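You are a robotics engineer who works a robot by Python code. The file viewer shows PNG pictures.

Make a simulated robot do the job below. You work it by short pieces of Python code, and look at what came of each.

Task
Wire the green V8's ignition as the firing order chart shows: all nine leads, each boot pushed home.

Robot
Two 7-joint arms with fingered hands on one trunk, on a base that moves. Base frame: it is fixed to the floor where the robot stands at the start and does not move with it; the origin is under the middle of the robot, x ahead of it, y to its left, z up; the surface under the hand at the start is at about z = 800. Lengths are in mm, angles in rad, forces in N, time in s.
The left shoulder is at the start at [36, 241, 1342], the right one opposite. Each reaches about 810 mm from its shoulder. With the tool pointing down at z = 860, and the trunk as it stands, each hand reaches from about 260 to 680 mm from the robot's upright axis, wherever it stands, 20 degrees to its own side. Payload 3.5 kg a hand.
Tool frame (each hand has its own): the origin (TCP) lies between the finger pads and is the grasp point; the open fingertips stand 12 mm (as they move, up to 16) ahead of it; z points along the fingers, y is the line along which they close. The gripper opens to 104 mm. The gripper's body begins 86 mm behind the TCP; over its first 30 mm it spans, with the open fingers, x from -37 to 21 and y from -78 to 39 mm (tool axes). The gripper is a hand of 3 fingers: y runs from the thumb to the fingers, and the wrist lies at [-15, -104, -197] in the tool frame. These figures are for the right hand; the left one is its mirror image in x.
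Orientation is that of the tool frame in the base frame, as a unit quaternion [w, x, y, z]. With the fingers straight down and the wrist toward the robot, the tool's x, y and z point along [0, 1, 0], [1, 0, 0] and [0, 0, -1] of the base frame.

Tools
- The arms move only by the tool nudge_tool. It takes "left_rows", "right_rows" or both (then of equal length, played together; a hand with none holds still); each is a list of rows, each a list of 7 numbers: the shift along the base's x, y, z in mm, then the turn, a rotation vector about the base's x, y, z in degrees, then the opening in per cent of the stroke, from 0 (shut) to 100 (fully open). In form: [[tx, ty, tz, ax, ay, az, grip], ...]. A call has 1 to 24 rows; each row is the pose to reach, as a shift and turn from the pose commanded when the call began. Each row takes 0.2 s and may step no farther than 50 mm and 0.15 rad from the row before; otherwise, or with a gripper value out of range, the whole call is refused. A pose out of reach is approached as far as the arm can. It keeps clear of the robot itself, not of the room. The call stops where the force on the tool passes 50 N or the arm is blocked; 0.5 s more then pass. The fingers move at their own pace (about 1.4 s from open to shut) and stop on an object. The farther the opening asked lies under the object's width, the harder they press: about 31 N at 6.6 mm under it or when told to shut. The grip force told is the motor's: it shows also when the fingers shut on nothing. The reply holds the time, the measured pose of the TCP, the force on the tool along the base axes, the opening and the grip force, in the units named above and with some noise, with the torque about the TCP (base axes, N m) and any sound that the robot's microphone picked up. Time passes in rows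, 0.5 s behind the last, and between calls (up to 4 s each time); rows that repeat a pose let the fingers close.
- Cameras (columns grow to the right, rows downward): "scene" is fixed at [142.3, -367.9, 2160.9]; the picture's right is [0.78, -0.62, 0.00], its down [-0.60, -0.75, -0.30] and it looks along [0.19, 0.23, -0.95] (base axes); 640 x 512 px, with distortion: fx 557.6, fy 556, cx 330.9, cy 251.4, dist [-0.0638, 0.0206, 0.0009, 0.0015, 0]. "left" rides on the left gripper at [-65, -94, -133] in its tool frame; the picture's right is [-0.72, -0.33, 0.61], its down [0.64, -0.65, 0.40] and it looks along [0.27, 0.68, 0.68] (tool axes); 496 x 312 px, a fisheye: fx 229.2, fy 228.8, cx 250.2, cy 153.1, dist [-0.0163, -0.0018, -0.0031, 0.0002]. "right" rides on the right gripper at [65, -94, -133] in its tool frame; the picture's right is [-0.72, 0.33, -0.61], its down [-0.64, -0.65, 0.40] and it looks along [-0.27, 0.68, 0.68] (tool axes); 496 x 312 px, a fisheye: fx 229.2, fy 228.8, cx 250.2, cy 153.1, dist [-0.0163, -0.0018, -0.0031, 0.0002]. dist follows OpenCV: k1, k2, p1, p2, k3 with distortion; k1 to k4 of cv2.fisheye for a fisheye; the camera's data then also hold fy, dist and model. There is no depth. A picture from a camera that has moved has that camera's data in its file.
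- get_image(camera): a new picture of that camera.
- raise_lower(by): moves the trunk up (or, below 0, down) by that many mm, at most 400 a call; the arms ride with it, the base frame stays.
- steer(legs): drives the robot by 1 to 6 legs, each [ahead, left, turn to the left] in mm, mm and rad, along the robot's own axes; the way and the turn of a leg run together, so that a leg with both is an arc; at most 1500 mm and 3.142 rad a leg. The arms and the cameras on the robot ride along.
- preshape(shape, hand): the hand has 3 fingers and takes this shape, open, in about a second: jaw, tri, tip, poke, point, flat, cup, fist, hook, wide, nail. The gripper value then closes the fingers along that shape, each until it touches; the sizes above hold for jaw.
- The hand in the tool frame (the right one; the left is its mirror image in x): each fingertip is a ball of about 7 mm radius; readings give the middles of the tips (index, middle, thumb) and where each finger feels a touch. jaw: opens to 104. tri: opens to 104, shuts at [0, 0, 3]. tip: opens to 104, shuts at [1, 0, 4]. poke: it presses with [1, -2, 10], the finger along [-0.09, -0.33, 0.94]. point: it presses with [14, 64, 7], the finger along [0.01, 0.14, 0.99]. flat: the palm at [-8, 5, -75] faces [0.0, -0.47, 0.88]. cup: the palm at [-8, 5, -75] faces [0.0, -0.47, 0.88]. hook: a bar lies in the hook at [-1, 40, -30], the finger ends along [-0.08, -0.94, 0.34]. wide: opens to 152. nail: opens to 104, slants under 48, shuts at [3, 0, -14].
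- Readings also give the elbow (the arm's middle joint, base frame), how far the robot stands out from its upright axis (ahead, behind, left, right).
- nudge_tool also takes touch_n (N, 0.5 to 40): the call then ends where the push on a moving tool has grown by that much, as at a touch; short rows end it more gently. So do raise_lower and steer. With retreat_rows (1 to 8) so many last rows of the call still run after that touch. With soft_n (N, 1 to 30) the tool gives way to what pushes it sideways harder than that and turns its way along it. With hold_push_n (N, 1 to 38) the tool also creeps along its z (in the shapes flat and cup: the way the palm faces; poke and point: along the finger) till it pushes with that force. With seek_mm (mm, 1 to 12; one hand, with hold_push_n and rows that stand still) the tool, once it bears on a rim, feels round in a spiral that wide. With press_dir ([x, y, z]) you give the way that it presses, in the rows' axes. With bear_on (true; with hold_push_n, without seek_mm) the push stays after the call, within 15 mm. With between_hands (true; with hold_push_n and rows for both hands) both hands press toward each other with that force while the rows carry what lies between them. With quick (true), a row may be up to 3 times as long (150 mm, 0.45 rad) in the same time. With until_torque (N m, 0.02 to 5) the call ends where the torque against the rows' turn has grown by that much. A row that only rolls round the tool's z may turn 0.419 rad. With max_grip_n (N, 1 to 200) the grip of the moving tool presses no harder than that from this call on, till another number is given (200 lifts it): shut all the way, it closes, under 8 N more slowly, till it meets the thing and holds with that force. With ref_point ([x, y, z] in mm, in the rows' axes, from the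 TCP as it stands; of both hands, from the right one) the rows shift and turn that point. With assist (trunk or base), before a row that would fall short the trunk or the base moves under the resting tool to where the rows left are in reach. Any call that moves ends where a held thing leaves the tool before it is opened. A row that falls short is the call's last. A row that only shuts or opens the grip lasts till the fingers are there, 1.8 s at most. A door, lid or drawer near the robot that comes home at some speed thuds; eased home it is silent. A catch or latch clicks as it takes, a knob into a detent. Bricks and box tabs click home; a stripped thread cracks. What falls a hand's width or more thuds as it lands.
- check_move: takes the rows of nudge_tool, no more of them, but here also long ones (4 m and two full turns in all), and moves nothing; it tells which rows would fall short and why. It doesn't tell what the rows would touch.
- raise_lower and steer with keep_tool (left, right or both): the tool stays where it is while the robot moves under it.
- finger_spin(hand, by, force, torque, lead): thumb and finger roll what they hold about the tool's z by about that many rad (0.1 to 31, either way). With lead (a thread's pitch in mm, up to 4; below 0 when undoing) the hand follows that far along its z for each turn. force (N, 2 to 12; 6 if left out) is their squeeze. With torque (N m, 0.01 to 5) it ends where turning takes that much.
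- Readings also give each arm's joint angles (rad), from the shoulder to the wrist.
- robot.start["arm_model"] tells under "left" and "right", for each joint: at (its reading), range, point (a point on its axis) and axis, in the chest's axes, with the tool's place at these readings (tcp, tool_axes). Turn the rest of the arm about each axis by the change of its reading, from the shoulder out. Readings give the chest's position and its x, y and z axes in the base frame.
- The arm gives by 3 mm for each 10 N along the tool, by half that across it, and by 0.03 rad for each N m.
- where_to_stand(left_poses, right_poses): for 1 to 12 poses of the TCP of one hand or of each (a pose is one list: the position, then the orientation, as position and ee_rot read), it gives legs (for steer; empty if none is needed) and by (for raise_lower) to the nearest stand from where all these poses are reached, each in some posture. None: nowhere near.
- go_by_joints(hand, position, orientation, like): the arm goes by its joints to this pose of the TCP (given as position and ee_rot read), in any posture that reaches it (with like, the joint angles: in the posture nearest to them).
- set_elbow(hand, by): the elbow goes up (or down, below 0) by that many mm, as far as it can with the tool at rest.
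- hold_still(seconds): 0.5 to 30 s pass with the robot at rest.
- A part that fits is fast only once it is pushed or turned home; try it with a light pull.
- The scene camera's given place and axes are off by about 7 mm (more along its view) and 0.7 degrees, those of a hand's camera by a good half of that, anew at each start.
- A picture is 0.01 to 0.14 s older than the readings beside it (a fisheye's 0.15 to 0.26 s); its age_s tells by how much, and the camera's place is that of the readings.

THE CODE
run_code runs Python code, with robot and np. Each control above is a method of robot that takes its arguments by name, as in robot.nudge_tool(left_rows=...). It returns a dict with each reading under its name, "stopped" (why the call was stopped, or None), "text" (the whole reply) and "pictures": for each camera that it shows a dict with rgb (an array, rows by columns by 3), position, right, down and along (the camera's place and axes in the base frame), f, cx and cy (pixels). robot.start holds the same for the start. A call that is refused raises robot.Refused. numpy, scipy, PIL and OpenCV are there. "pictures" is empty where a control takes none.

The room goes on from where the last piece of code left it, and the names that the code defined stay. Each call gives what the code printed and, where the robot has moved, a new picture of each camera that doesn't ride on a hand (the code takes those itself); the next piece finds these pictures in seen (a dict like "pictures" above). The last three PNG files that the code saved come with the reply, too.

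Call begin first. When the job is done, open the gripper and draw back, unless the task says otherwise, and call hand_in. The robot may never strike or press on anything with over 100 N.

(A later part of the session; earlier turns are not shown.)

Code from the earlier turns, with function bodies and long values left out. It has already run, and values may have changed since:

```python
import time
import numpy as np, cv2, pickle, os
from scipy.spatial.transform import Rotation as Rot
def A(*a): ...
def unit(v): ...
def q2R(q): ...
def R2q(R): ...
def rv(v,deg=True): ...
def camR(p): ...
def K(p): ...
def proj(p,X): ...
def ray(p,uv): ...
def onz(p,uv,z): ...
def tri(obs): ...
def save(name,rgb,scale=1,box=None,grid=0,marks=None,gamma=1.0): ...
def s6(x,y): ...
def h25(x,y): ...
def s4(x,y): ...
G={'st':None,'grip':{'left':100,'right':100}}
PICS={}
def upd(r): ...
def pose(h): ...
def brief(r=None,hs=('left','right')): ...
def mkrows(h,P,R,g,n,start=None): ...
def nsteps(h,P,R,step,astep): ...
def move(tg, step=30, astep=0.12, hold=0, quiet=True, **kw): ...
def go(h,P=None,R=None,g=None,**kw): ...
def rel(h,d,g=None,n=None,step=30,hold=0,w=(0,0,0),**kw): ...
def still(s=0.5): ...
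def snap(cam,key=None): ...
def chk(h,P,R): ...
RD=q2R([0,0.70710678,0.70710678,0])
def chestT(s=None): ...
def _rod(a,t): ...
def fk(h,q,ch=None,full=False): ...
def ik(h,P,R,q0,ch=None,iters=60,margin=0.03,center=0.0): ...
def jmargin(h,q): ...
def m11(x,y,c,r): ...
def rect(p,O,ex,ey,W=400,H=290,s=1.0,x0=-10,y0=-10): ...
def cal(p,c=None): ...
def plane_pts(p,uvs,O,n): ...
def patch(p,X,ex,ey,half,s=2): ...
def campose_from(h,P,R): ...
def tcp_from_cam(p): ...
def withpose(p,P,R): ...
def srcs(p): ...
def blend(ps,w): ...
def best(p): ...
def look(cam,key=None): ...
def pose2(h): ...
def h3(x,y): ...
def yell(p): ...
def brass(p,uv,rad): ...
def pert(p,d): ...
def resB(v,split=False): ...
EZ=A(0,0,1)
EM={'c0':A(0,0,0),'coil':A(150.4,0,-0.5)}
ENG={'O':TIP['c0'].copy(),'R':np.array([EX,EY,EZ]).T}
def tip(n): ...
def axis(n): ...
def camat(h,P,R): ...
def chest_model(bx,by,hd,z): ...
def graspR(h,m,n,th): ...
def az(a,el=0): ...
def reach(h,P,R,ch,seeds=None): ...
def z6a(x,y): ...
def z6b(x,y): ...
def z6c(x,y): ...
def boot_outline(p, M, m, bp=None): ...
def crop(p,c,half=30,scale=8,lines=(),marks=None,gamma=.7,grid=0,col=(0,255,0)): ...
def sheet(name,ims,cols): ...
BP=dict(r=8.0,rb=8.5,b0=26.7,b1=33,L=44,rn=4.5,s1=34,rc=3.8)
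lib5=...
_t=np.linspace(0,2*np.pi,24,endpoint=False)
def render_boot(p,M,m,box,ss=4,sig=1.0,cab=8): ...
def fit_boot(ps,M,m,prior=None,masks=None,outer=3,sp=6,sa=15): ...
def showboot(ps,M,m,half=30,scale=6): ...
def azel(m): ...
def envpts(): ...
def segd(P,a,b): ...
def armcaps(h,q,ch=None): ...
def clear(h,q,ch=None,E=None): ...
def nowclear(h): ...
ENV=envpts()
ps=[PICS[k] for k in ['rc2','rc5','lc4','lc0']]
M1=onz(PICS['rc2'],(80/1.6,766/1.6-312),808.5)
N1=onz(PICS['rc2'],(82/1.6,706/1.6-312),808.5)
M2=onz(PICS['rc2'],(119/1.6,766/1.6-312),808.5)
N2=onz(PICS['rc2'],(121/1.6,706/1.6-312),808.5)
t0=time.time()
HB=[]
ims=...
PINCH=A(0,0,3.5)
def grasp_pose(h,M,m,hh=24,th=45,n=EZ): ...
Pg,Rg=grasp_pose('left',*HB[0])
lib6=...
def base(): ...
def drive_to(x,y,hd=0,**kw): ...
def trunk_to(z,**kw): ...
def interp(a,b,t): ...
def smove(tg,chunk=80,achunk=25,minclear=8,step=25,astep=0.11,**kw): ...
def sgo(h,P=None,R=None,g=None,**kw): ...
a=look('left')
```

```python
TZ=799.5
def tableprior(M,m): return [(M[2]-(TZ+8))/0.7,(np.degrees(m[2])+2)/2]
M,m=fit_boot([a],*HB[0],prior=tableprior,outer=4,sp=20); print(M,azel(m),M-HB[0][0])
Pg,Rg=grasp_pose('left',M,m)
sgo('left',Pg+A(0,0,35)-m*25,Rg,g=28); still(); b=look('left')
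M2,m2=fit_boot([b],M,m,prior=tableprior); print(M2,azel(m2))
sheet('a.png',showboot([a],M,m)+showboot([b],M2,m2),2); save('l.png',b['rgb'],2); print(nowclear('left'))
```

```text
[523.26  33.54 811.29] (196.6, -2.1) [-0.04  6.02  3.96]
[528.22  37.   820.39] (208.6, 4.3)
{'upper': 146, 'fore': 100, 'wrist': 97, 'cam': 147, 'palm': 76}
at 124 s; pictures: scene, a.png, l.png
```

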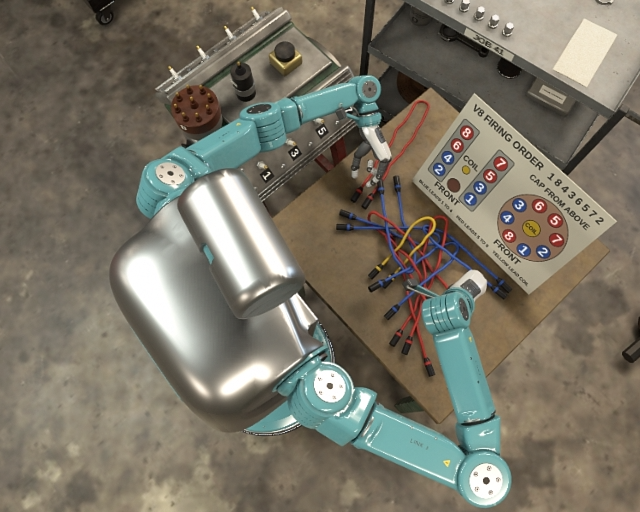

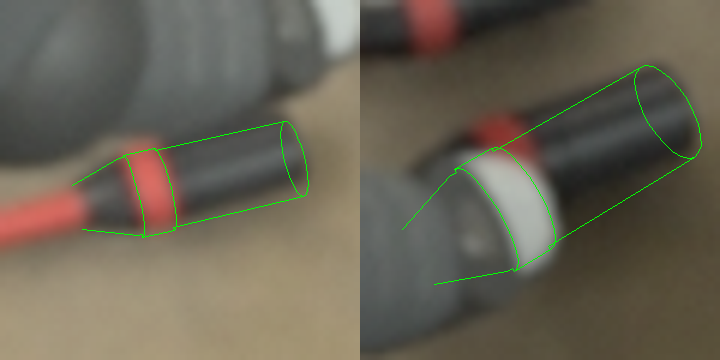

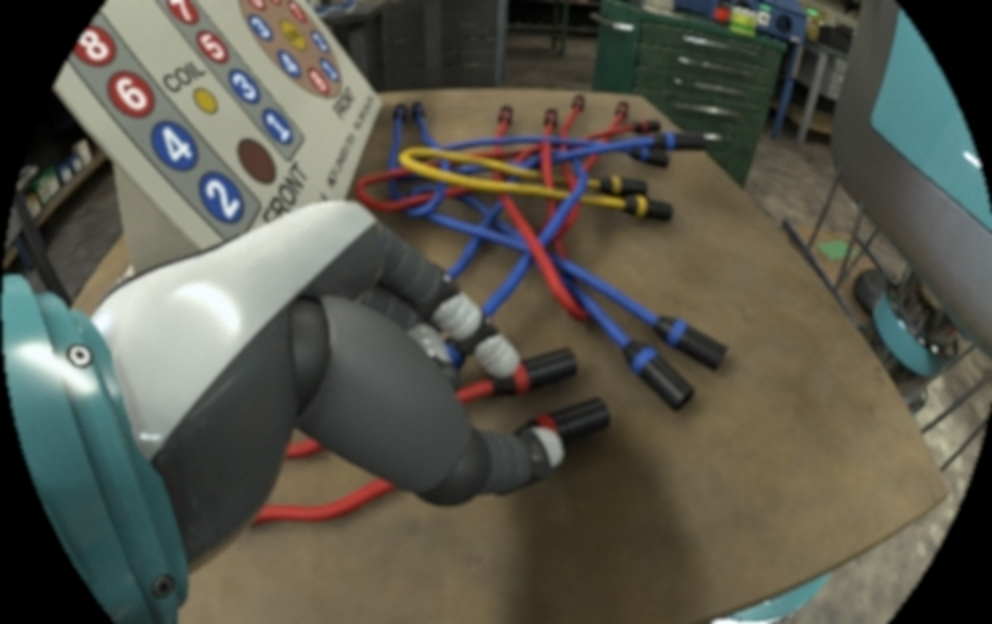

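```python
lib5=lib5.replace("out.append(3*np.asarray(prior(M1,m1)))","out.append(np.repeat(0.5*np.asarray(prior(M1,m1)),200))")
open('lib5.py','w').write(lib5); exec(lib5)
lib7=r'''
def fingercaps(h,s):
    ft=A(s[h+'_fingertips']); sx=1 if h=='right' else -1; C=[]; it,mi,th=ft; o=(it[1]-th[1])/2-15.5
    fs=[it] if s[h+'_shape'] in('tip','nail') else [it,mi]
    for f in fs:
        C+=[(f,f+A(0,8,-11),8.0),(f+A(0,8,-11),A(f[0],33+o*.55,-31),9.0),(A(f[0],33+o*.55,-31),A(f[0],33,-77),10)]
    if len(fs)==1: C+=[(mi,A(mi[0],10,-38),9),(A(mi[0],10,-38),A(mi[0],25,-50),9)]
    ip=th+A(0,-9,-7); mp=A(4*sx,-39-o*.5,-35)
    C+=[(th,ip,9.0),(ip,mp,10.0),(mp,A(4*sx,-30,-70),14)]
    return C
def fmask(p,h=None,grow=0.5,s=None,PR=None):
    h=h or p['cam']; s=s or p['st']
    P,R=PR or ((p['P'],p['R']) if h==p['cam'] else blend([(A(s[h+'_position']),q2R(s[h+'_ee_rot'])),fk(h,s[h+'_joint angles'],chestT(s))],(.5,.5)))
    mk=np.zeros(p['rgb'].shape[:2],np.uint8)
    for a,b,r in fingercaps(h,s):
        for t in np.linspace(0,1,8):
            X=P+R@(a+(b-a)*t); uv=proj(p,X)[0]; d=np.linalg.norm(X-p['position'])
            cv2.circle(mk,(int(uv[0]*16),int(uv[1]*16)),int(16*p['f']*(r+grow)/d),1,-1,cv2.LINE_8,4)
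    return mk
def masklines(mk): return [c[:,0,:].astype(float) for c in cv2.findContours(mk,cv2.RETR_LIST,cv2.CHAIN_APPROX_NONE)[0] if len(c)>2]
'''
open('lib7.py','w').write(lib7); exec(lib7)
M,m=fit_boot([a],*HB[0],prior=tableprior,masks=[fmask(a)],outer=4,sp=20); print(M,azel(m),M-HB[0][0])
M2,m2=fit_boot([b],M,m,prior=tableprior,masks=[fmask(b)]); print(M2,azel(m2))
M3,m3=fit_boot([a,b],M,m,masks=[fmask(a),fmask(b)]); print(M3,azel(m3))
sheet('a.png',showboot([a],M,m)+showboot([b],M2,m2)+[crop(b,(245,195),60,3,masklines(fmask(b)))],3)
```

```text
[517.36  32.65 807.5 ] (203.0, -2.0) [-5.94  5.14  0.17]
[525.27  33.38 807.49] (221.6, -2.0)
[513.97  19.53 776.1 ] (215.2, -19.6)
at 124 s; pictures: a.png
```

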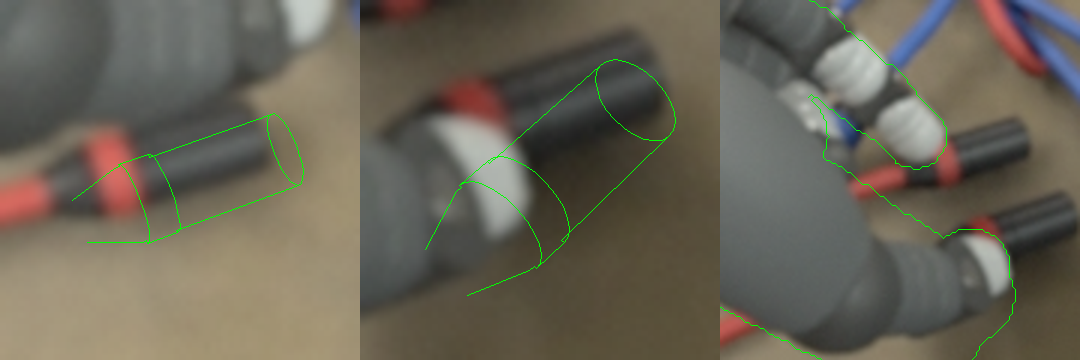

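```python
lib8=r'''
from scipy.ndimage import map_coordinates
from scipy.optimize import minimize
def feats(p,col,mask=None):
    a=cv2.GaussianBlur(np.asarray(p['rgb']).astype(np.float32),(0,0),0.5); R_,G_,B_=a[...,0],a[...,1],a[...,2]
    lum=np.log(a.max(2)+15)
    c={'r':R_-1.35*G_,'b':B_-R_,'y':G_-1.35*B_}[col]/(a.max(2)+40)
    return dict(p=p,lum=lum,c=c,mask=np.zeros(lum.shape,np.float32) if mask is None else cv2.GaussianBlur(mask.astype(np.float32),(0,0),0.8),pos=p['position'])
_SS=np.arange(2,25.1,2.3)
def boot_samples(pos,M,m):
    v=unit(M-m*20-pos); a=unit(np.cross(m,v)); b=np.cross(m,a); B=BP
    if b@v>0: b=-b     # b faces the camera
    X=[];N=[];T=[]
    for sg in (1,-1):
        for s in _SS: X.append(M-m*s+a*sg*B['r']); N.append(a*sg); T.append(0)
        for s in (28.5,31): X.append(M-m*s+a*sg*B['rb']); N.append(a*sg); T.append(1)
        for f in (.3,.55,.8): X.append(M-m*(B['b1']+f*(B['L']-B['b1']))+a*sg*(B['r']+f*(B['rn']-B['r']))); N.append(a*sg); T.append(0)
    vm=unit(M-pos)@m; e=1 if vm>0 else -1
    for t in np.radians(np.linspace(-60,60,9)):
        X.append(M+B['r']*(np.sin(t)*a+e*np.cos(t)*b)); N.append(m+a*np.sin(t)*abs(vm)); T.append(0)
    for t in np.radians(np.linspace(-55,55,5)):
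        for s,n in ((B['b0'],m),(B['b1'],-m)): X.append(M-m*s+B['rb']*(np.sin(t)*a+np.cos(t)*b)); N.append(n); T.append(1)
    for t in np.radians((-30,30)): X.append(M-m*B['L']+B['rc']*(np.sin(t)*a+np.cos(t)*b)); N.append(m); T.append(1)
    return np.array(X),np.array(N),np.array(T)
def boot_score(F,M,m,d=1.0):
    X,N,T=boot_samples(F['pos'],M,m); uv=proj(F['p'],np.vstack([X,X+N*0.5])); n=uv[len(X):]-uv[:len(X)]; uv=uv[:len(X)]
    n/=np.linalg.norm(n,axis=1)[:,None]+1e-9; o=(uv+n*d)[:,::-1].T; i=(uv-n*d)[:,::-1].T
    S=lambda im,c:map_coordinates(im,c,order=1,mode='nearest')
    g=np.where(T==0,(S(F['lum'],o)-S(F['lum'],i))/0.6,(S(F['c'],i)-S(F['c'],o))/0.2)/np.sqrt(d)
    w=1-np.maximum(S(F['mask'],o),S(F['mask'],i))
    return np.sum(w*g/(1+0.6*np.abs(g))+(1-w)*0.12)
def fit2(Fs,model,v0,rng,sig=None,nrand=400,seed=0):
    # model(v)->(M,m); rng: half-widths of the search; sig: prior sigmas
    v0=A(v0); rng=A(rng); sig=rng*1.5 if sig is None else A(sig); rs=np.random.RandomState(seed)
    f=lambda v,d:-sum(boot_score(F,*model(v),d) for F in Fs)+0.5*np.sum(((v-v0)/sig)**2)
    V=v0+rng*rs.uniform(-1,1,(nrand,len(v0))); V[0]=v0; c=np.array([f(v,2.5) for v in V]); res=[]
    for v in V[np.argsort(c)[:3]]:
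        for d,k in ((2.0,.25),(1.0,.1)):
            r=minimize(f,v,args=(d,),method='Nelder-Mead',options=dict(initial_simplex=np.vstack([v,v+np.diag(rng*k)]),xatol=.05,fatol=.01,maxfev=80*len(v))); v=r.x
        res.append((r.fun,v))
    res.sort(key=lambda t:t[0]); return res[0][1],-res[0][0]/len(Fs)
def fit_table(ps,M,m,col,rng=(10,10,12),z=None):
    Fs=[feats(p,col,fmask(p) if p['cam']!='scene' else None) for p in ps]
    model=lambda v:(A(v[0],v[1],z or TZ+8)+az(v[2])*20,az(v[2],-1.5))
    C=M-unit(m)*20; v,s=fit2(Fs,model,[C[0],C[1],azel(unit(m))[0]],rng); return (*model(v),s)
def fit_free(ps,M,m,col,rp=6,ra=12,masks=None):
    Fs=[feats(p,col,masks[i] if masks else (fmask(p) if p['cam']!='scene' else None)) for i,p in enumerate(ps)]
    m=unit(m); a=unit(np.cross(m,[0.3,0.5,0.81])); b=np.cross(m,a); C=M-m*20
    def model(v):
        mm=unit(m+a*np.radians(v[3])+b*np.radians(v[4])); return C+v[:3]+mm*20,mm
    v,s=fit2(Fs,model,np.zeros(5),[rp]*3+[ra]*2); return (*model(v),s)
'''
open('lib8.py','w').write(lib8); exec(lib8)
t0=time.time()
M,m,s=fit_table([a],*HB[0],'r'); print(M,azel(m),M-HB[0][0],s)
M2,m2,s=fit_table([b],*HB[0],'r'); print(M2,azel(m2),s)
M3,m3,s=fit_free([a,b],M,m,'r'); print(M3,azel(m3),s)
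M4,m4,s=fit_table([b],*HB[1],'r'); print(M4,azel(m4),M4-HB[1][0],s)
M5,m5,s=fit_free(ps,*HB[0],'r'); print(M5,azel(m5),s,time.time()-t0)
sheet('a.png',showboot([a],M,m)+showboot([b],M2,m2)+showboot([b],M4,m4),3)
```

```text
[521.53  30.41 807.5 ] (197.9, -1.5) [-1.77  2.89  0.17] 6.8631271585094025
[523.33  28.36 807.5 ] (199.1, -1.5) 17.124551845797697
[522.85  27.31 805.75] (198.8, -1.4) 11.808762944984677
[534.94  -4.32 807.5 ] (201.7, -1.5) [ 0.89 -0.13 -0.17] 21.65978474253547
[523.75  27.59 807.36] (199.5, -3.2) 27.765265725856782 7.199495553970337
at 124 s; pictures: a.png
```

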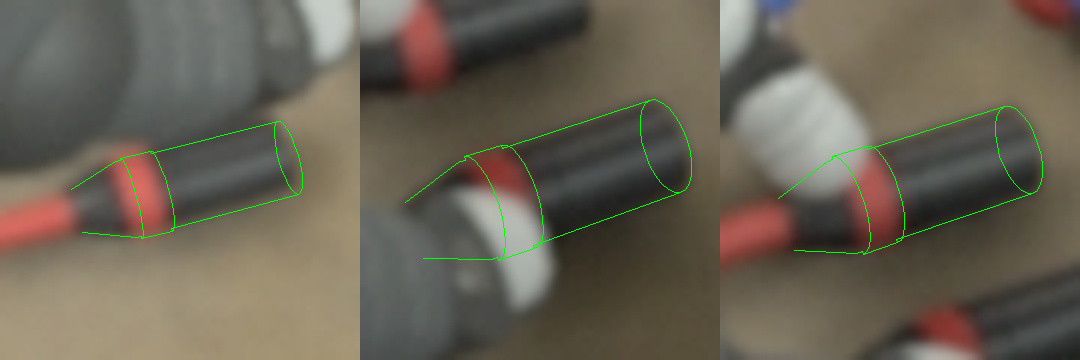

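```python
M,m=HB[0][0]*.5+M2*.5,az(199.3,-1.5)
Pg,Rg=grasp_pose('left',M,m); Pg=Pg-Rg[:,1]*1.0
go('left',Pg+A(0,0,22),Rg,g=22); go('left',Pg+A(0,0,20),Rg,hold=2); brief(hs=['left'])
d=Pg-pose2('left')[0]
r=rel('left',d,n=6,touch_n=3); brief(r,['left']); print(pose2('left')[0]-Pg)
b=look('left'); save('l.png',b['rgb'],5,(160,110,360,270))
```

```text
L [547.7  38.1 830.6] F [0.2, 0.0, -0.3] T [-0.02, -0.02, -0.03] w 24.9 gf 0.0 q [1.056, 0.393, -0.951, 0.845, 1.864, -1.541, -0.75]
  t 125.0 stopped None base [77.3, -85.3, -0.002] chest [128.6, -85.1, 1192.5] {'left_mean force': [0.2, -0.33, 0.3], 'right_mean force': [0.0, 0.22, 0.14], "left joints allow a turn about the tool's z of": [0.175, -2.793]}
STOPPED: stopped in row 6 (left hand): the force on the tool changed by as much as was asked; the commanded pose now lies on the row's line, as far along as the tool got
L [548.6  37.2 814.1] F [0.8, 0.4, 0.7] T [-0.06, -0.03, 0.02] w 22.1 gf 0.0 q [1.051, 0.356, -0.951, 0.757, 1.85, -1.538, -0.813]
  t 126.9 stopped stopped in row 6 (left hand): the force on the tool changed by as much as was asked; the commanded pose now lies on the row's line, as far along as the tool got base [77.2, -85.3, -0.002] chest [128.4, -85.1, 1192.5] {'left_touch': [[4.8, 31.1, -13.6], None, None], "left joints allow a turn about the tool's z of": [0.175, -2.618], 'stopped in row 6 (left hand)': "the force on the tool changed by as much as was asked; the commanded pose now lies on the row's line, as far along as the tool got"}
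[ 0.69 -0.52  3.18]
at 127 s; pictures: scene, l.png
```

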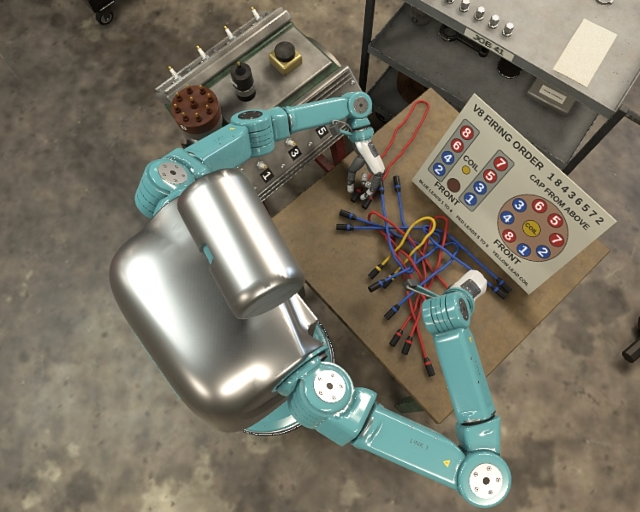

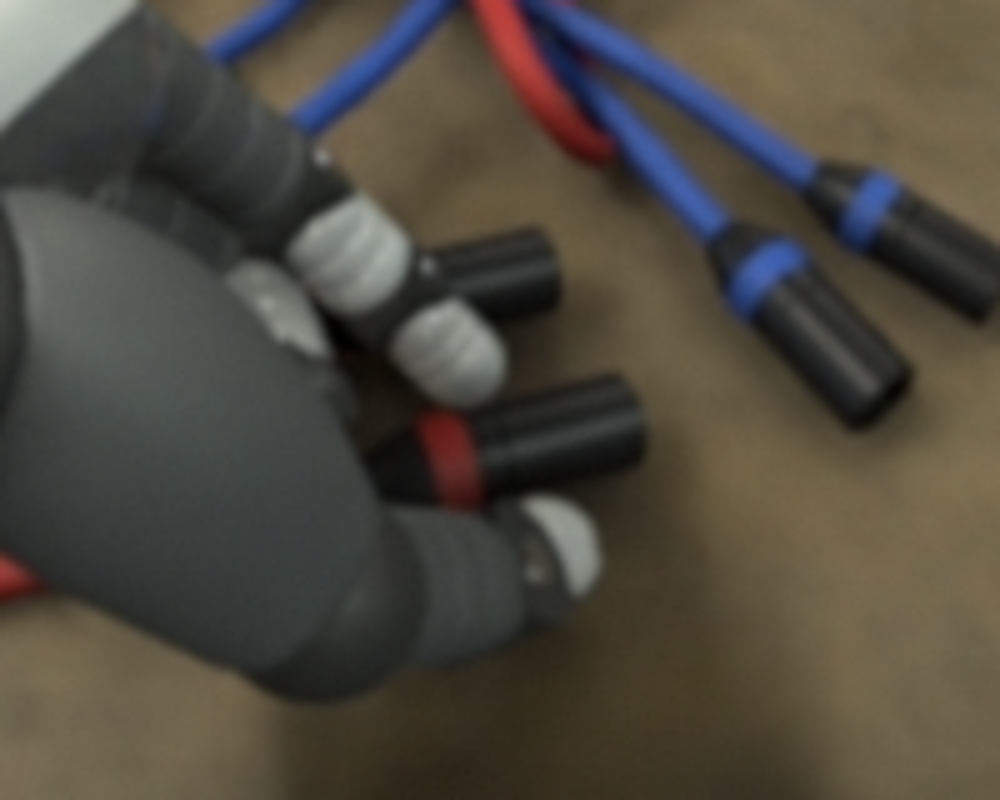

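```python
r=rel('left',Rg[:,1]*1.0,g=18,hold=1)
r=rel('left',(0,0,-3),n=3,touch_n=5); brief(r,['left']); print(pose2('left')[0]-Pg)
r=rel('left',(0,0,0),g=0,hold=2); brief(r,['left']); print(r['left_fingertips'])
r=rel('left',(0,0,25),n=4,hold=2); brief(r,['left']); print(r['left_fingertips'])
b=look('left'); save('l.png',b['rgb'],5,(160,110,360,270))
```

```text
STOPPED: stopped in row 3 (left hand): the force on the tool changed by as much as was asked; the commanded pose now lies on the row's line, as far along as the tool got
L [548.   36.9 812.1] F [-0.2, 0.4, 1.8] T [-0.05, -0.03, 0.01] w 16.7 gf 0.1 q [1.052, 0.351, -0.949, 0.747, 1.848, -1.538, -0.82]
  t 129.4 stopped stopped in row 3 (left hand): the force on the tool changed by as much as was asked; the commanded pose now lies on the row's line, as far along as the tool got base [77.3, -85.3, -0.002] chest [128.4, -85.1, 1192.5] {'left_touch': [[3.9, 29.4, -11.8], None, [5.3, -19.0, 12.4]], "left joints allow a turn about the tool's z of": [0.175, -2.618], 'stopped in row 3 (left hand)': "the force on the tool changed by as much as was asked; the commanded pose now lies on the row's line, as far along as the tool got"}
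[ 0.79 -0.91  1.74]
L [548.   36.7 811.9] F [-0.4, 0.2, 2.0] T [-0.07, 0.01, -0.01] w 11.6 gf 14.2 q [1.052, 0.349, -0.949, 0.747, 1.848, -1.538, -0.82]
  t 130.9 stopped None base [77.3, -85.3, -0.002] chest [128.5, -85.2, 1192.5] {'left_mean force': [-0.35, -0.24, 1.2], 'left_touch': [[0.2, 7.8, 4.1], None, [0.9, -8.3, 3.1]], 'right_mean force': [0.31, -0.02, -0.2], "left joints allow a turn about the tool's z of": [0.175, -2.618]}
[[0.0, 10.6, 3.8], [8.4, -3.1, -55.5], [-0.7, -12.6, 2.1]]
L [547.9  35.9 837.9] F [0.5, 0.0, -0.3] T [0.02, -0.01, 0.0] w 11.6 gf 14.6 q [1.056, 0.398, -0.932, 0.869, 1.854, -1.548, -0.728]
  t 132.2 stopped None base [77.3, -85.3, -0.002] chest [128.7, -85.1, 1192.5] {'left_mean force': [0.12, -0.07, -0.55], 'left_touch': [[-0.1, 7.4, 3.9], None, [1.4, -8.2, 3.1]], 'right_mean force': [-0.11, 0.34, -0.08], "left joints allow a turn about the tool's z of": [0.175, -2.793]}
[[0.0, 10.6, 3.8], [8.7, -3.4, -58.0], [-0.4, -13.1, 2.7]]
at 132 s; pictures: scene, l.png
```

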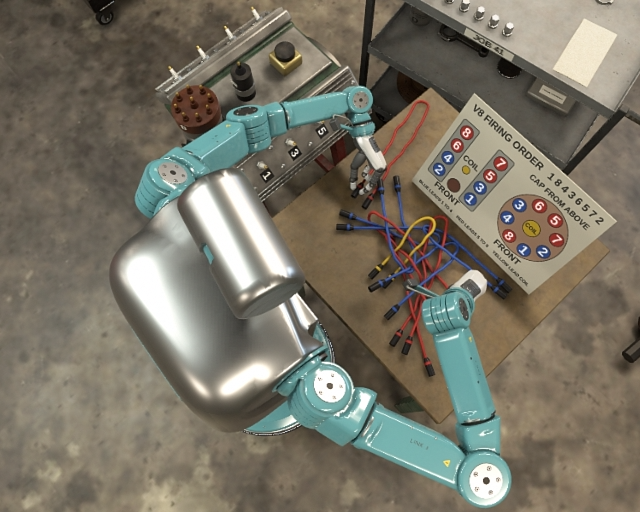

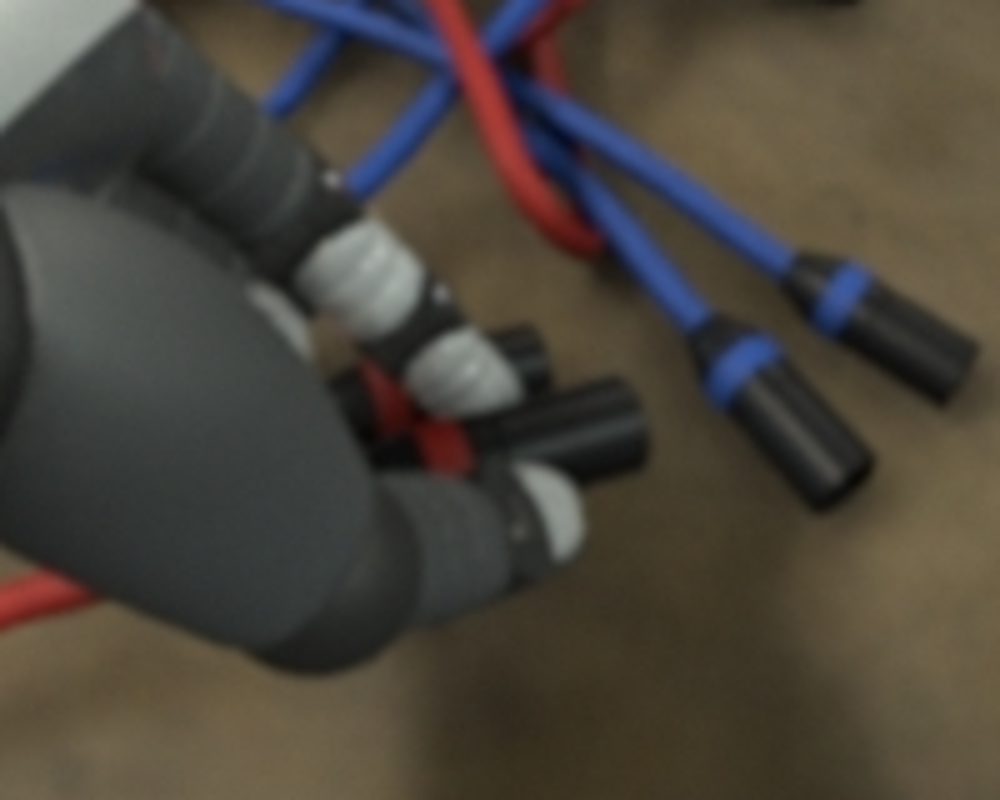

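```python
lib9=r'''
HOLD={}
def hand_model(h,v):
    # v: hh (pinch to mouth), off (across, in xz), theta, y, yaw
    sx=1 if h=='right' else -1; t=np.radians(v[2]); m=A(sx*np.sin(t),0,np.cos(t)); n=A(sx*np.cos(t),0,-np.sin(t))
    m2=unit(m+A(0,np.tan(np.radians(v[4])),0))
    return PINCH+n*v[1]+A(0,v[3],0)+m2*v[0],m2
def fit_hand(h,ps,col,v0=None,rng=(5,2,14,1,4),sig=(6,0.8,20,0.3,2)):
    p0=ps[0]; s=p0['st']; tc=s.get(h+'_touch')
    v0=A(v0 if v0 is not None else (22,0,45,0,0)); v0[1]=0; v0[3]=0; v0[4]=0
    Fs=[]
    for p in ps:
        mk=fmask(p,h,grow=0,PR=(p0['P'],p0['R'])); Fs.append(feats(p,col,mk if p['cam']==h else None))
    def model(v):
        M,m=hand_model(h,v); return p0['P']+p0['R']@M,p0['R']@m
    v,sc=fit2(Fs,model,v0,rng,sig); HOLD[h]=v
    print(h,'in hand: hh,off,theta,y,yaw',v,'score %.1f'%sc,'touch',tc)
    return (*model(v),v)
'''
open('lib9.py','w').write(lib9); exec(lib9)
M,m,v=fit_hand('left',[b],'r'); ims=showboot([b],M,m)
sgo('left',A(520,85,830),None,step=12)
sgo('left',A(420,85,830),graspR('left',az(185),EZ,45),step=15); still()
b=look('left'); M,m,v=fit_hand('left',[b],'r'); ims+=showboot([b],M,m)
sheet('a.png',ims,2); save('l.png',b['rgb'],2); print(nowclear('left'))
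```

```text
left in hand: hh,off,theta,y,yaw [22.83 -0.23 41.5  -0.04 -0.45] score 12.4 touch [[-0.1, 7.4, 3.9], None, [1.4, -8.2, 3.1]]
left in hand: hh,off,theta,y,yaw [22.3  -0.39 42.85 -0.07 -0.25] score 13.8 touch [[1.2, 8.4, 4.4], None, [1.2, -7.5, 3.9]]
{'upper': 22, 'fore': 26, 'wrist': 63, 'cam': 113, 'palm': 54}
at 137 s; pictures: scene, a.png, l.png
```

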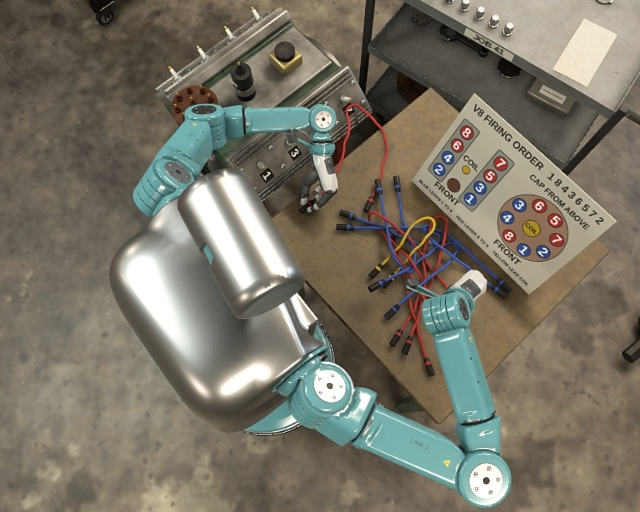

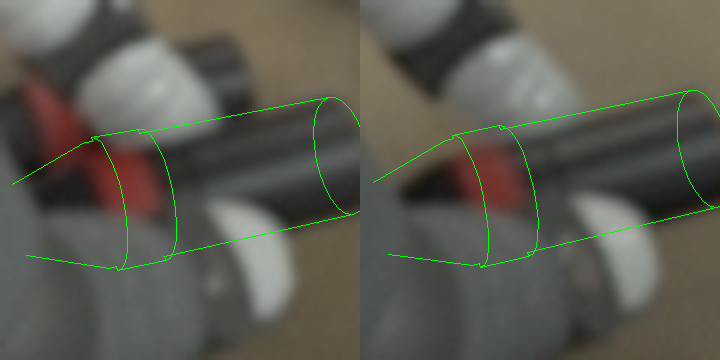

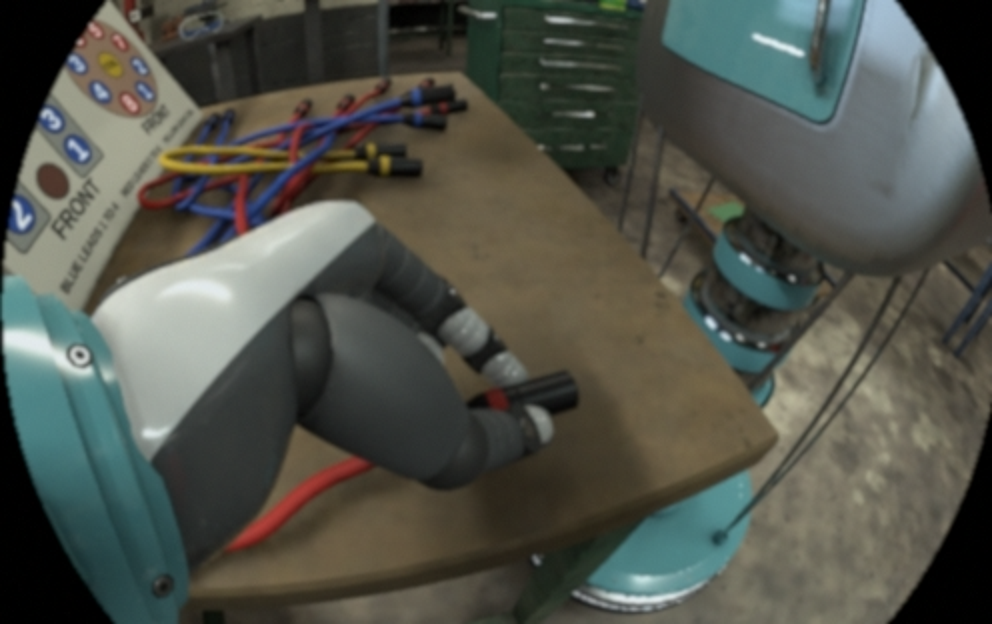

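```python
sgo('right',A(470,-130,930),rv((0,0,30))@RD); still()
c=look('right'); save('r.png',c['rgb'],3,grid=20)
S=look('scene'); save('s.png',S['rgb'],6,(280,80,440,240),grid=10)
```

```text
off right 4.1 mm 0.3 deg
at 141 s; pictures: scene, r.png, s.png
```

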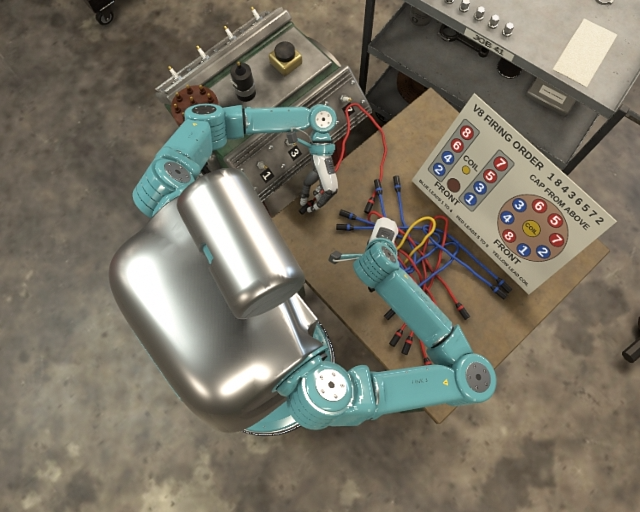

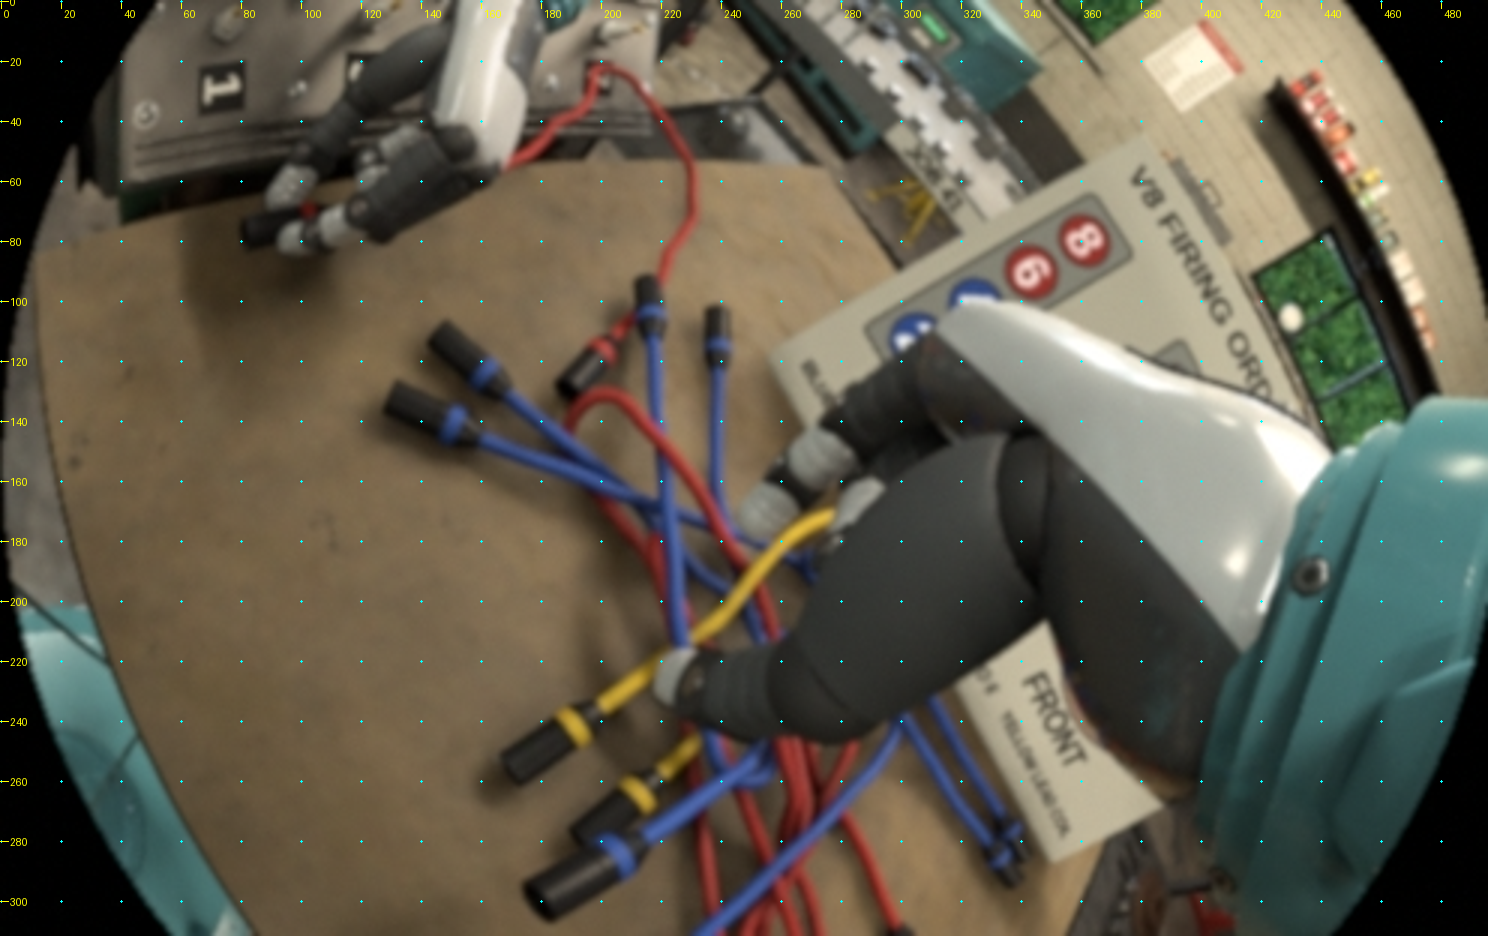

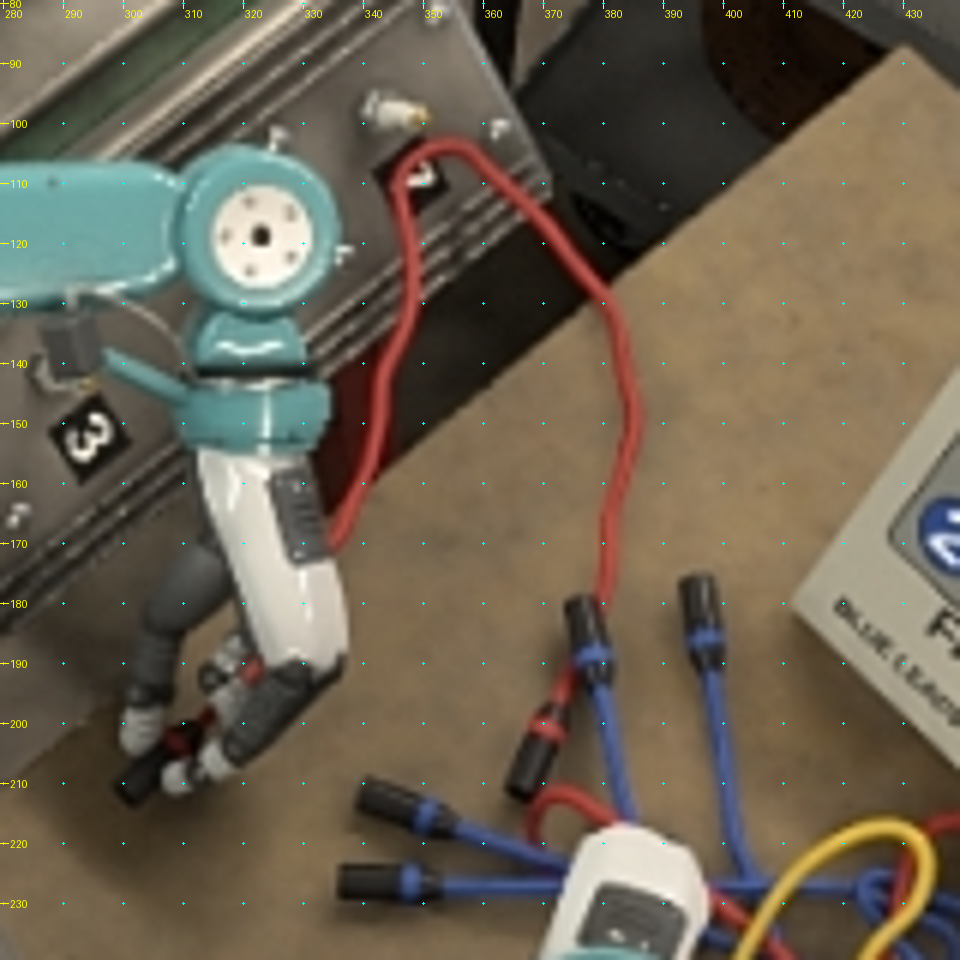

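```python
sgo('right',A(430,-200,960),rv((0,0,30))@RD)
sgo('left',A(450,60,1000),None,step=12); still(); brief(hs=['left'])
b=look('left'); M,m,v=fit_hand('left',[b],'r',v0=HOLD['left'],rng=(4,2,35,1,4)); ims=showboot([b],M,m,half=40,scale=5)
sheet('a.png',ims,2); c=look('right'); save('r.png',np.hstack([b['rgb'],c['rgb']]),1.7); print(nowclear('left'))
```

```text
off right 31.3 mm 0.3 deg
ABORT ['right hand out of reach, approached as far as the arm can: row 1 (row 1: joint 4 at its end (1 is at the shoulder); short by 9.0 mm and 0.0 rad)']
  off left 4.8 mm 0.2 deg
L [451.8  57.5 999.3] F [0.2, 0.4, -0.5] T [0.01, 0.03, 0.05] w 10.9 gf 13.9 q [1.096, 0.668, -0.845, 1.587, 2.077, -1.723, -0.304]
  t 147.0 stopped None base [77.3, -85.3, -0.002] chest [127.7, -84.2, 1192.8] {'left_mean force': [0.34, 0.24, -0.74], 'left_touch': [[0.0, 8.8, 3.9], None, [-0.8, -8.1, 2.8]], 'right_mean force': [-0.11, -0.1, 0.31]}
left in hand: hh,off,theta,y,yaw [22.69 -0.16 51.51 -0.01  0.38] score 14.5 touch [[0.0, 8.8, 3.9], None, [-0.8, -8.1, 2.8]]
{'upper': 62, 'fore': 66, 'wrist': 221, 'cam': 277, 'palm': 223}
at 147 s; pictures: scene, a.png, r.png
```

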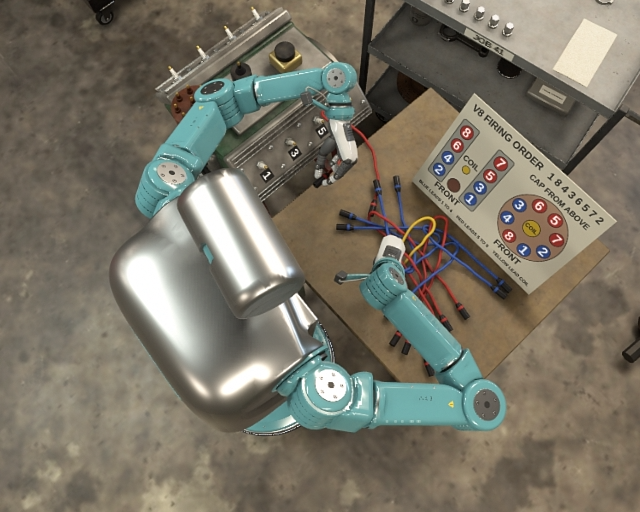

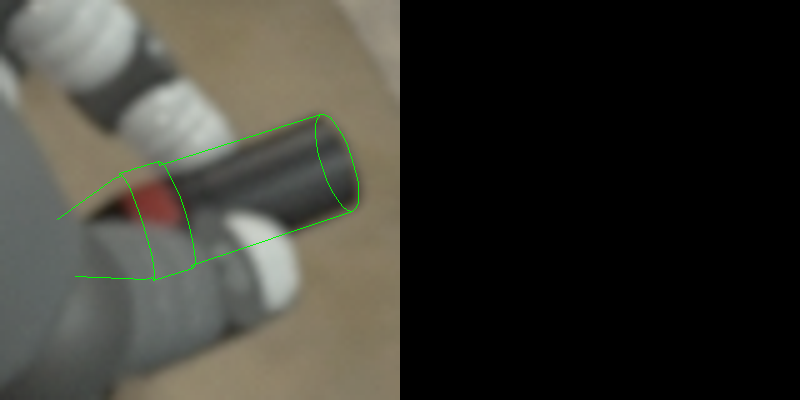

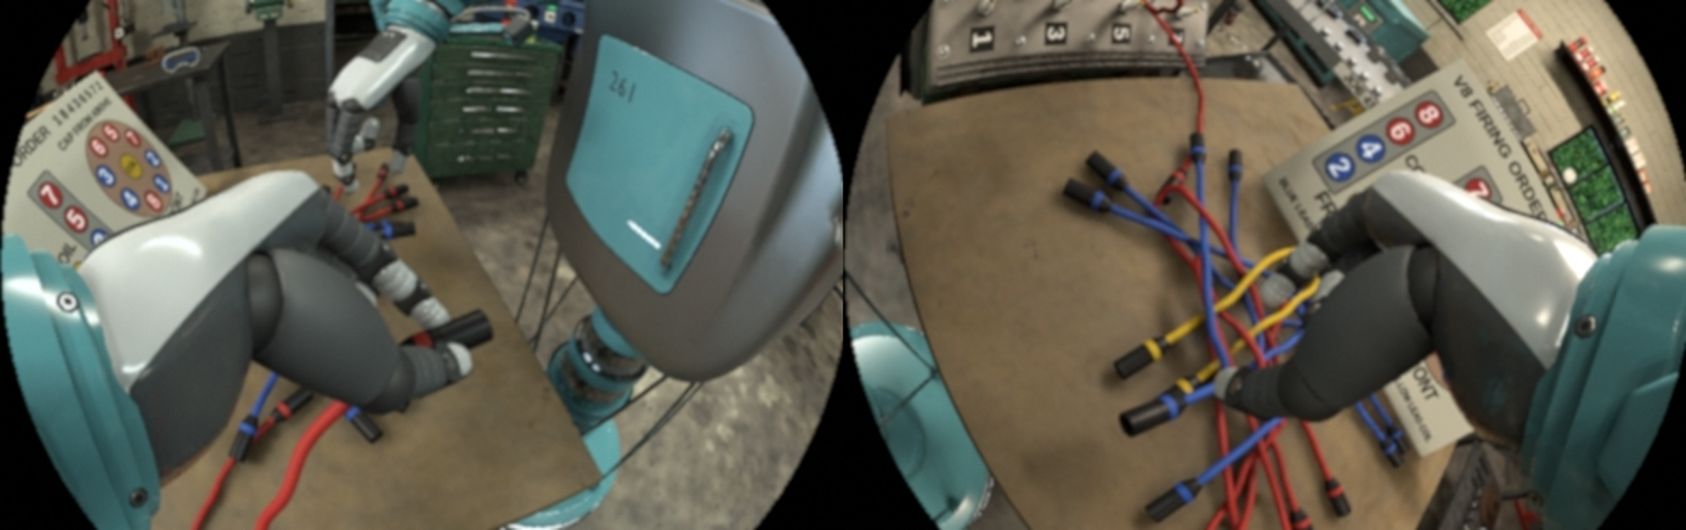

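```python
for i in range(2):
    still(10); b=look('left'); M,m,v=fit_hand('left',[b],'r',v0=HOLD['left'],rng=(4,2,20,1,4))
print(G['st']['text'])
```

```text
left in hand: hh,off,theta,y,yaw [22.86 -0.02 52.43  0.01  0.47] score 14.3 touch [[0.2, 8.1, 3.7], None, [-1.1, -8.4, 4.2]]
left in hand: hh,off,theta,y,yaw [22.04 -0.19 49.96 -0.02  0.17] score 14.8 touch [[-0.1, 7.6, 3.9], None, [0.5, -7.3, 3.1]]
time_s: 167.0
left_position: [451.8, 57.6, 999.3]
left_ee_rot: [0.018, 0.923, 0.037, -0.382]
left_contact_force: [0.5, -0.1, 0.2]
left_mean force: [0.14, 0.22, -0.37]
left_wrist_torque: [0.01, 0.03, 0.03]
left_grip_width: 10.9
left_grip_force: 13.5
left_shape: tip
left_fingertips: [[-1.1, 11.5, 3.9], [7.7, -1.9, -58.2], [0.4, -13.3, 2.6]]
left_touch: [[-0.1, 7.6, 3.9], -, [0.5, -7.3, 3.1]]
left_joint angles: [1.096, 0.67, -0.845, 1.587, 2.077, -1.723, -0.304]
left_elbow: [362.8, 324.5, 1062.8]
right_position: [445.4, -174.5, 948.7]
right_ee_rot: [-0.002, 0.501, 0.865, 0.002]
right_contact_force: [0.3, -0.1, 0.6]
right_mean force: [-0.02, 0.04, 0.03]
right_wrist_torque: [0.0, 0.02, -0.01]
right_grip_width: 39.9
right_grip_force: 0.0
right_shape: tip
right_fingertips: [[-0.7, 26.3, 4.4], [-9.3, -4.4, -46.1], [0.8, -29.0, 3.2]]
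right_joint angles: [1.23, 0.761, -1.286, 2.51, 0.738, -1.513, 1.091]
right_elbow: [357.9, -513.5, 1087.6]
trunk travel left (down, up): [-286.0, 468.0]
robot x, y, heading: [77.3, -85.3, -0.002]
stands out: [574.0, 240.0, 489.0, 497.0]
chest position: [127.7, -84.2, 1192.8]
chest axes: [[0.9904, -0.0042, -0.1383], [0.0042, 1.0, 0.0], [0.1383, -0.0005, 0.9904]]
at 167 s; pictures: scene
```

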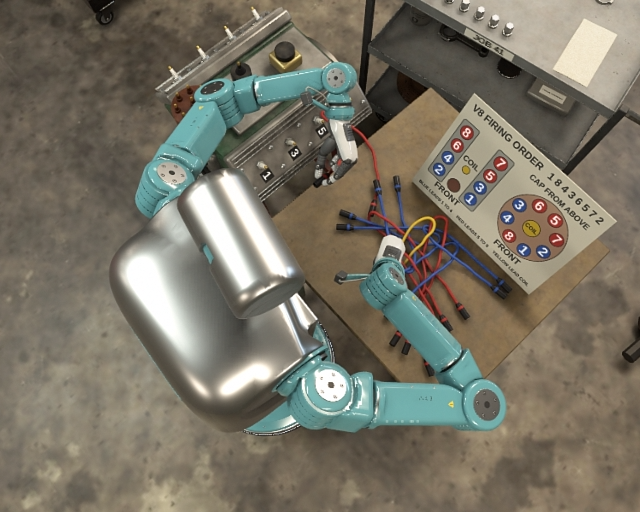

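```python
r=trunk_to(1342); brief(r)
b=look('left'); c=look('right'); S=look('scene')
save('r.png',np.hstack([b['rgb'],c['rgb']]),1.7)
```

```text
L [ 450.5   60.4 1146.7] F [0.5, 0.6, -1.0] T [0.01, 0.02, 0.01] w 10.9 gf 13.3 q [0.958, 0.494, -0.635, 1.403, 1.904, -1.918, -0.318]
R [ 447.2 -174.6 1097.4] F [-0.5, -0.1, 0.5] T [0.02, -0.01, -0.02] w 39.9 gf 0.0 q [0.906, 0.67, -1.002, 2.388, 0.719, -1.588, 0.841]
  t 169.4 stopped None base [77.3, -85.3, -0.002] chest [94.3, -83.9, 1341.5] {'left_touch': [[-0.6, 7.4, 3.6], None, [0.3, -7.2, 4.2]]}
at 170 s; pictures: scene, r.png
```

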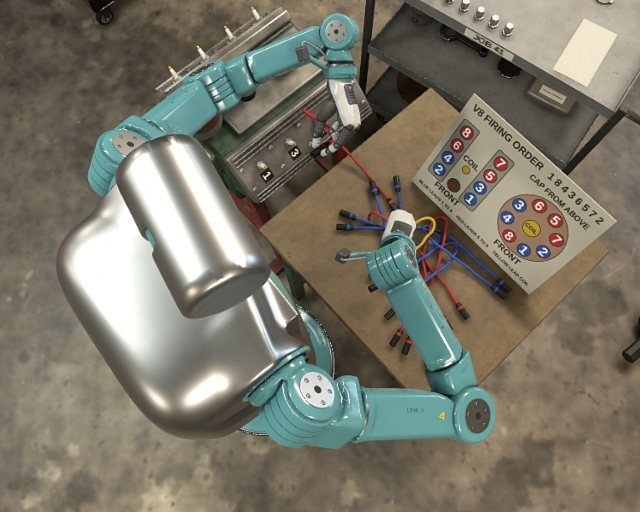

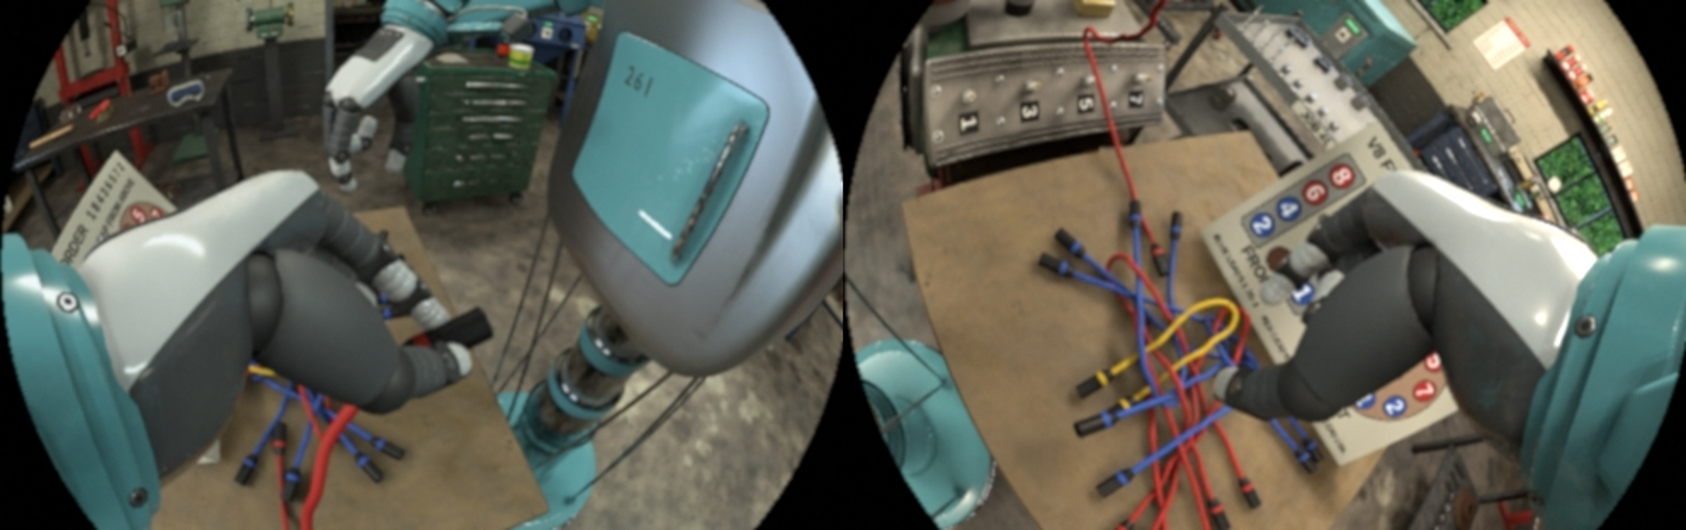

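```python
r=trunk_to(1500); still(1); brief(r)
sgo('right',A(430,-200,1120),rv((20,-10,30))@RD); still(1)
b=look('left'); c=look('right'); S=look('scene')
M,m,v=fit_hand('left',[b],'r',v0=HOLD['left'],rng=(4,2,30,1,4))
save('r.png',np.hstack([b['rgb'],c['rgb']]),1.7)
```

```text
L [ 450.6   60.1 1304.7] F [-0.8, 0.4, -0.6] T [0.03, -0.02, 0.02] w 11.0 gf 14.1 q [0.909, 0.405, -0.532, 1.312, 1.796, -2.009, -0.344]
R [ 446.2 -175.3 1256. ] F [0.8, 0.1, -0.1] T [0.01, 0.0, 0.02] w 39.9 gf 0.0 q [0.747, 0.586, -0.857, 2.335, 0.675, -1.648, 0.703]
  t 172.6 stopped None base [77.3, -85.3, -0.002] chest [80.9, -83.2, 1500.1] {'left_touch': [[-0.7, 6.3, 4.7], None, [-0.3, -7.1, 5.1]]}
left in hand: hh,off,theta,y,yaw [23.06 -0.15 69.92 -0.01  0.81] score 13.6 touch [[-1.1, 6.7, 5.0], None, [-0.9, -7.1, 5.3]]
at 177 s; pictures: scene, r.png
```

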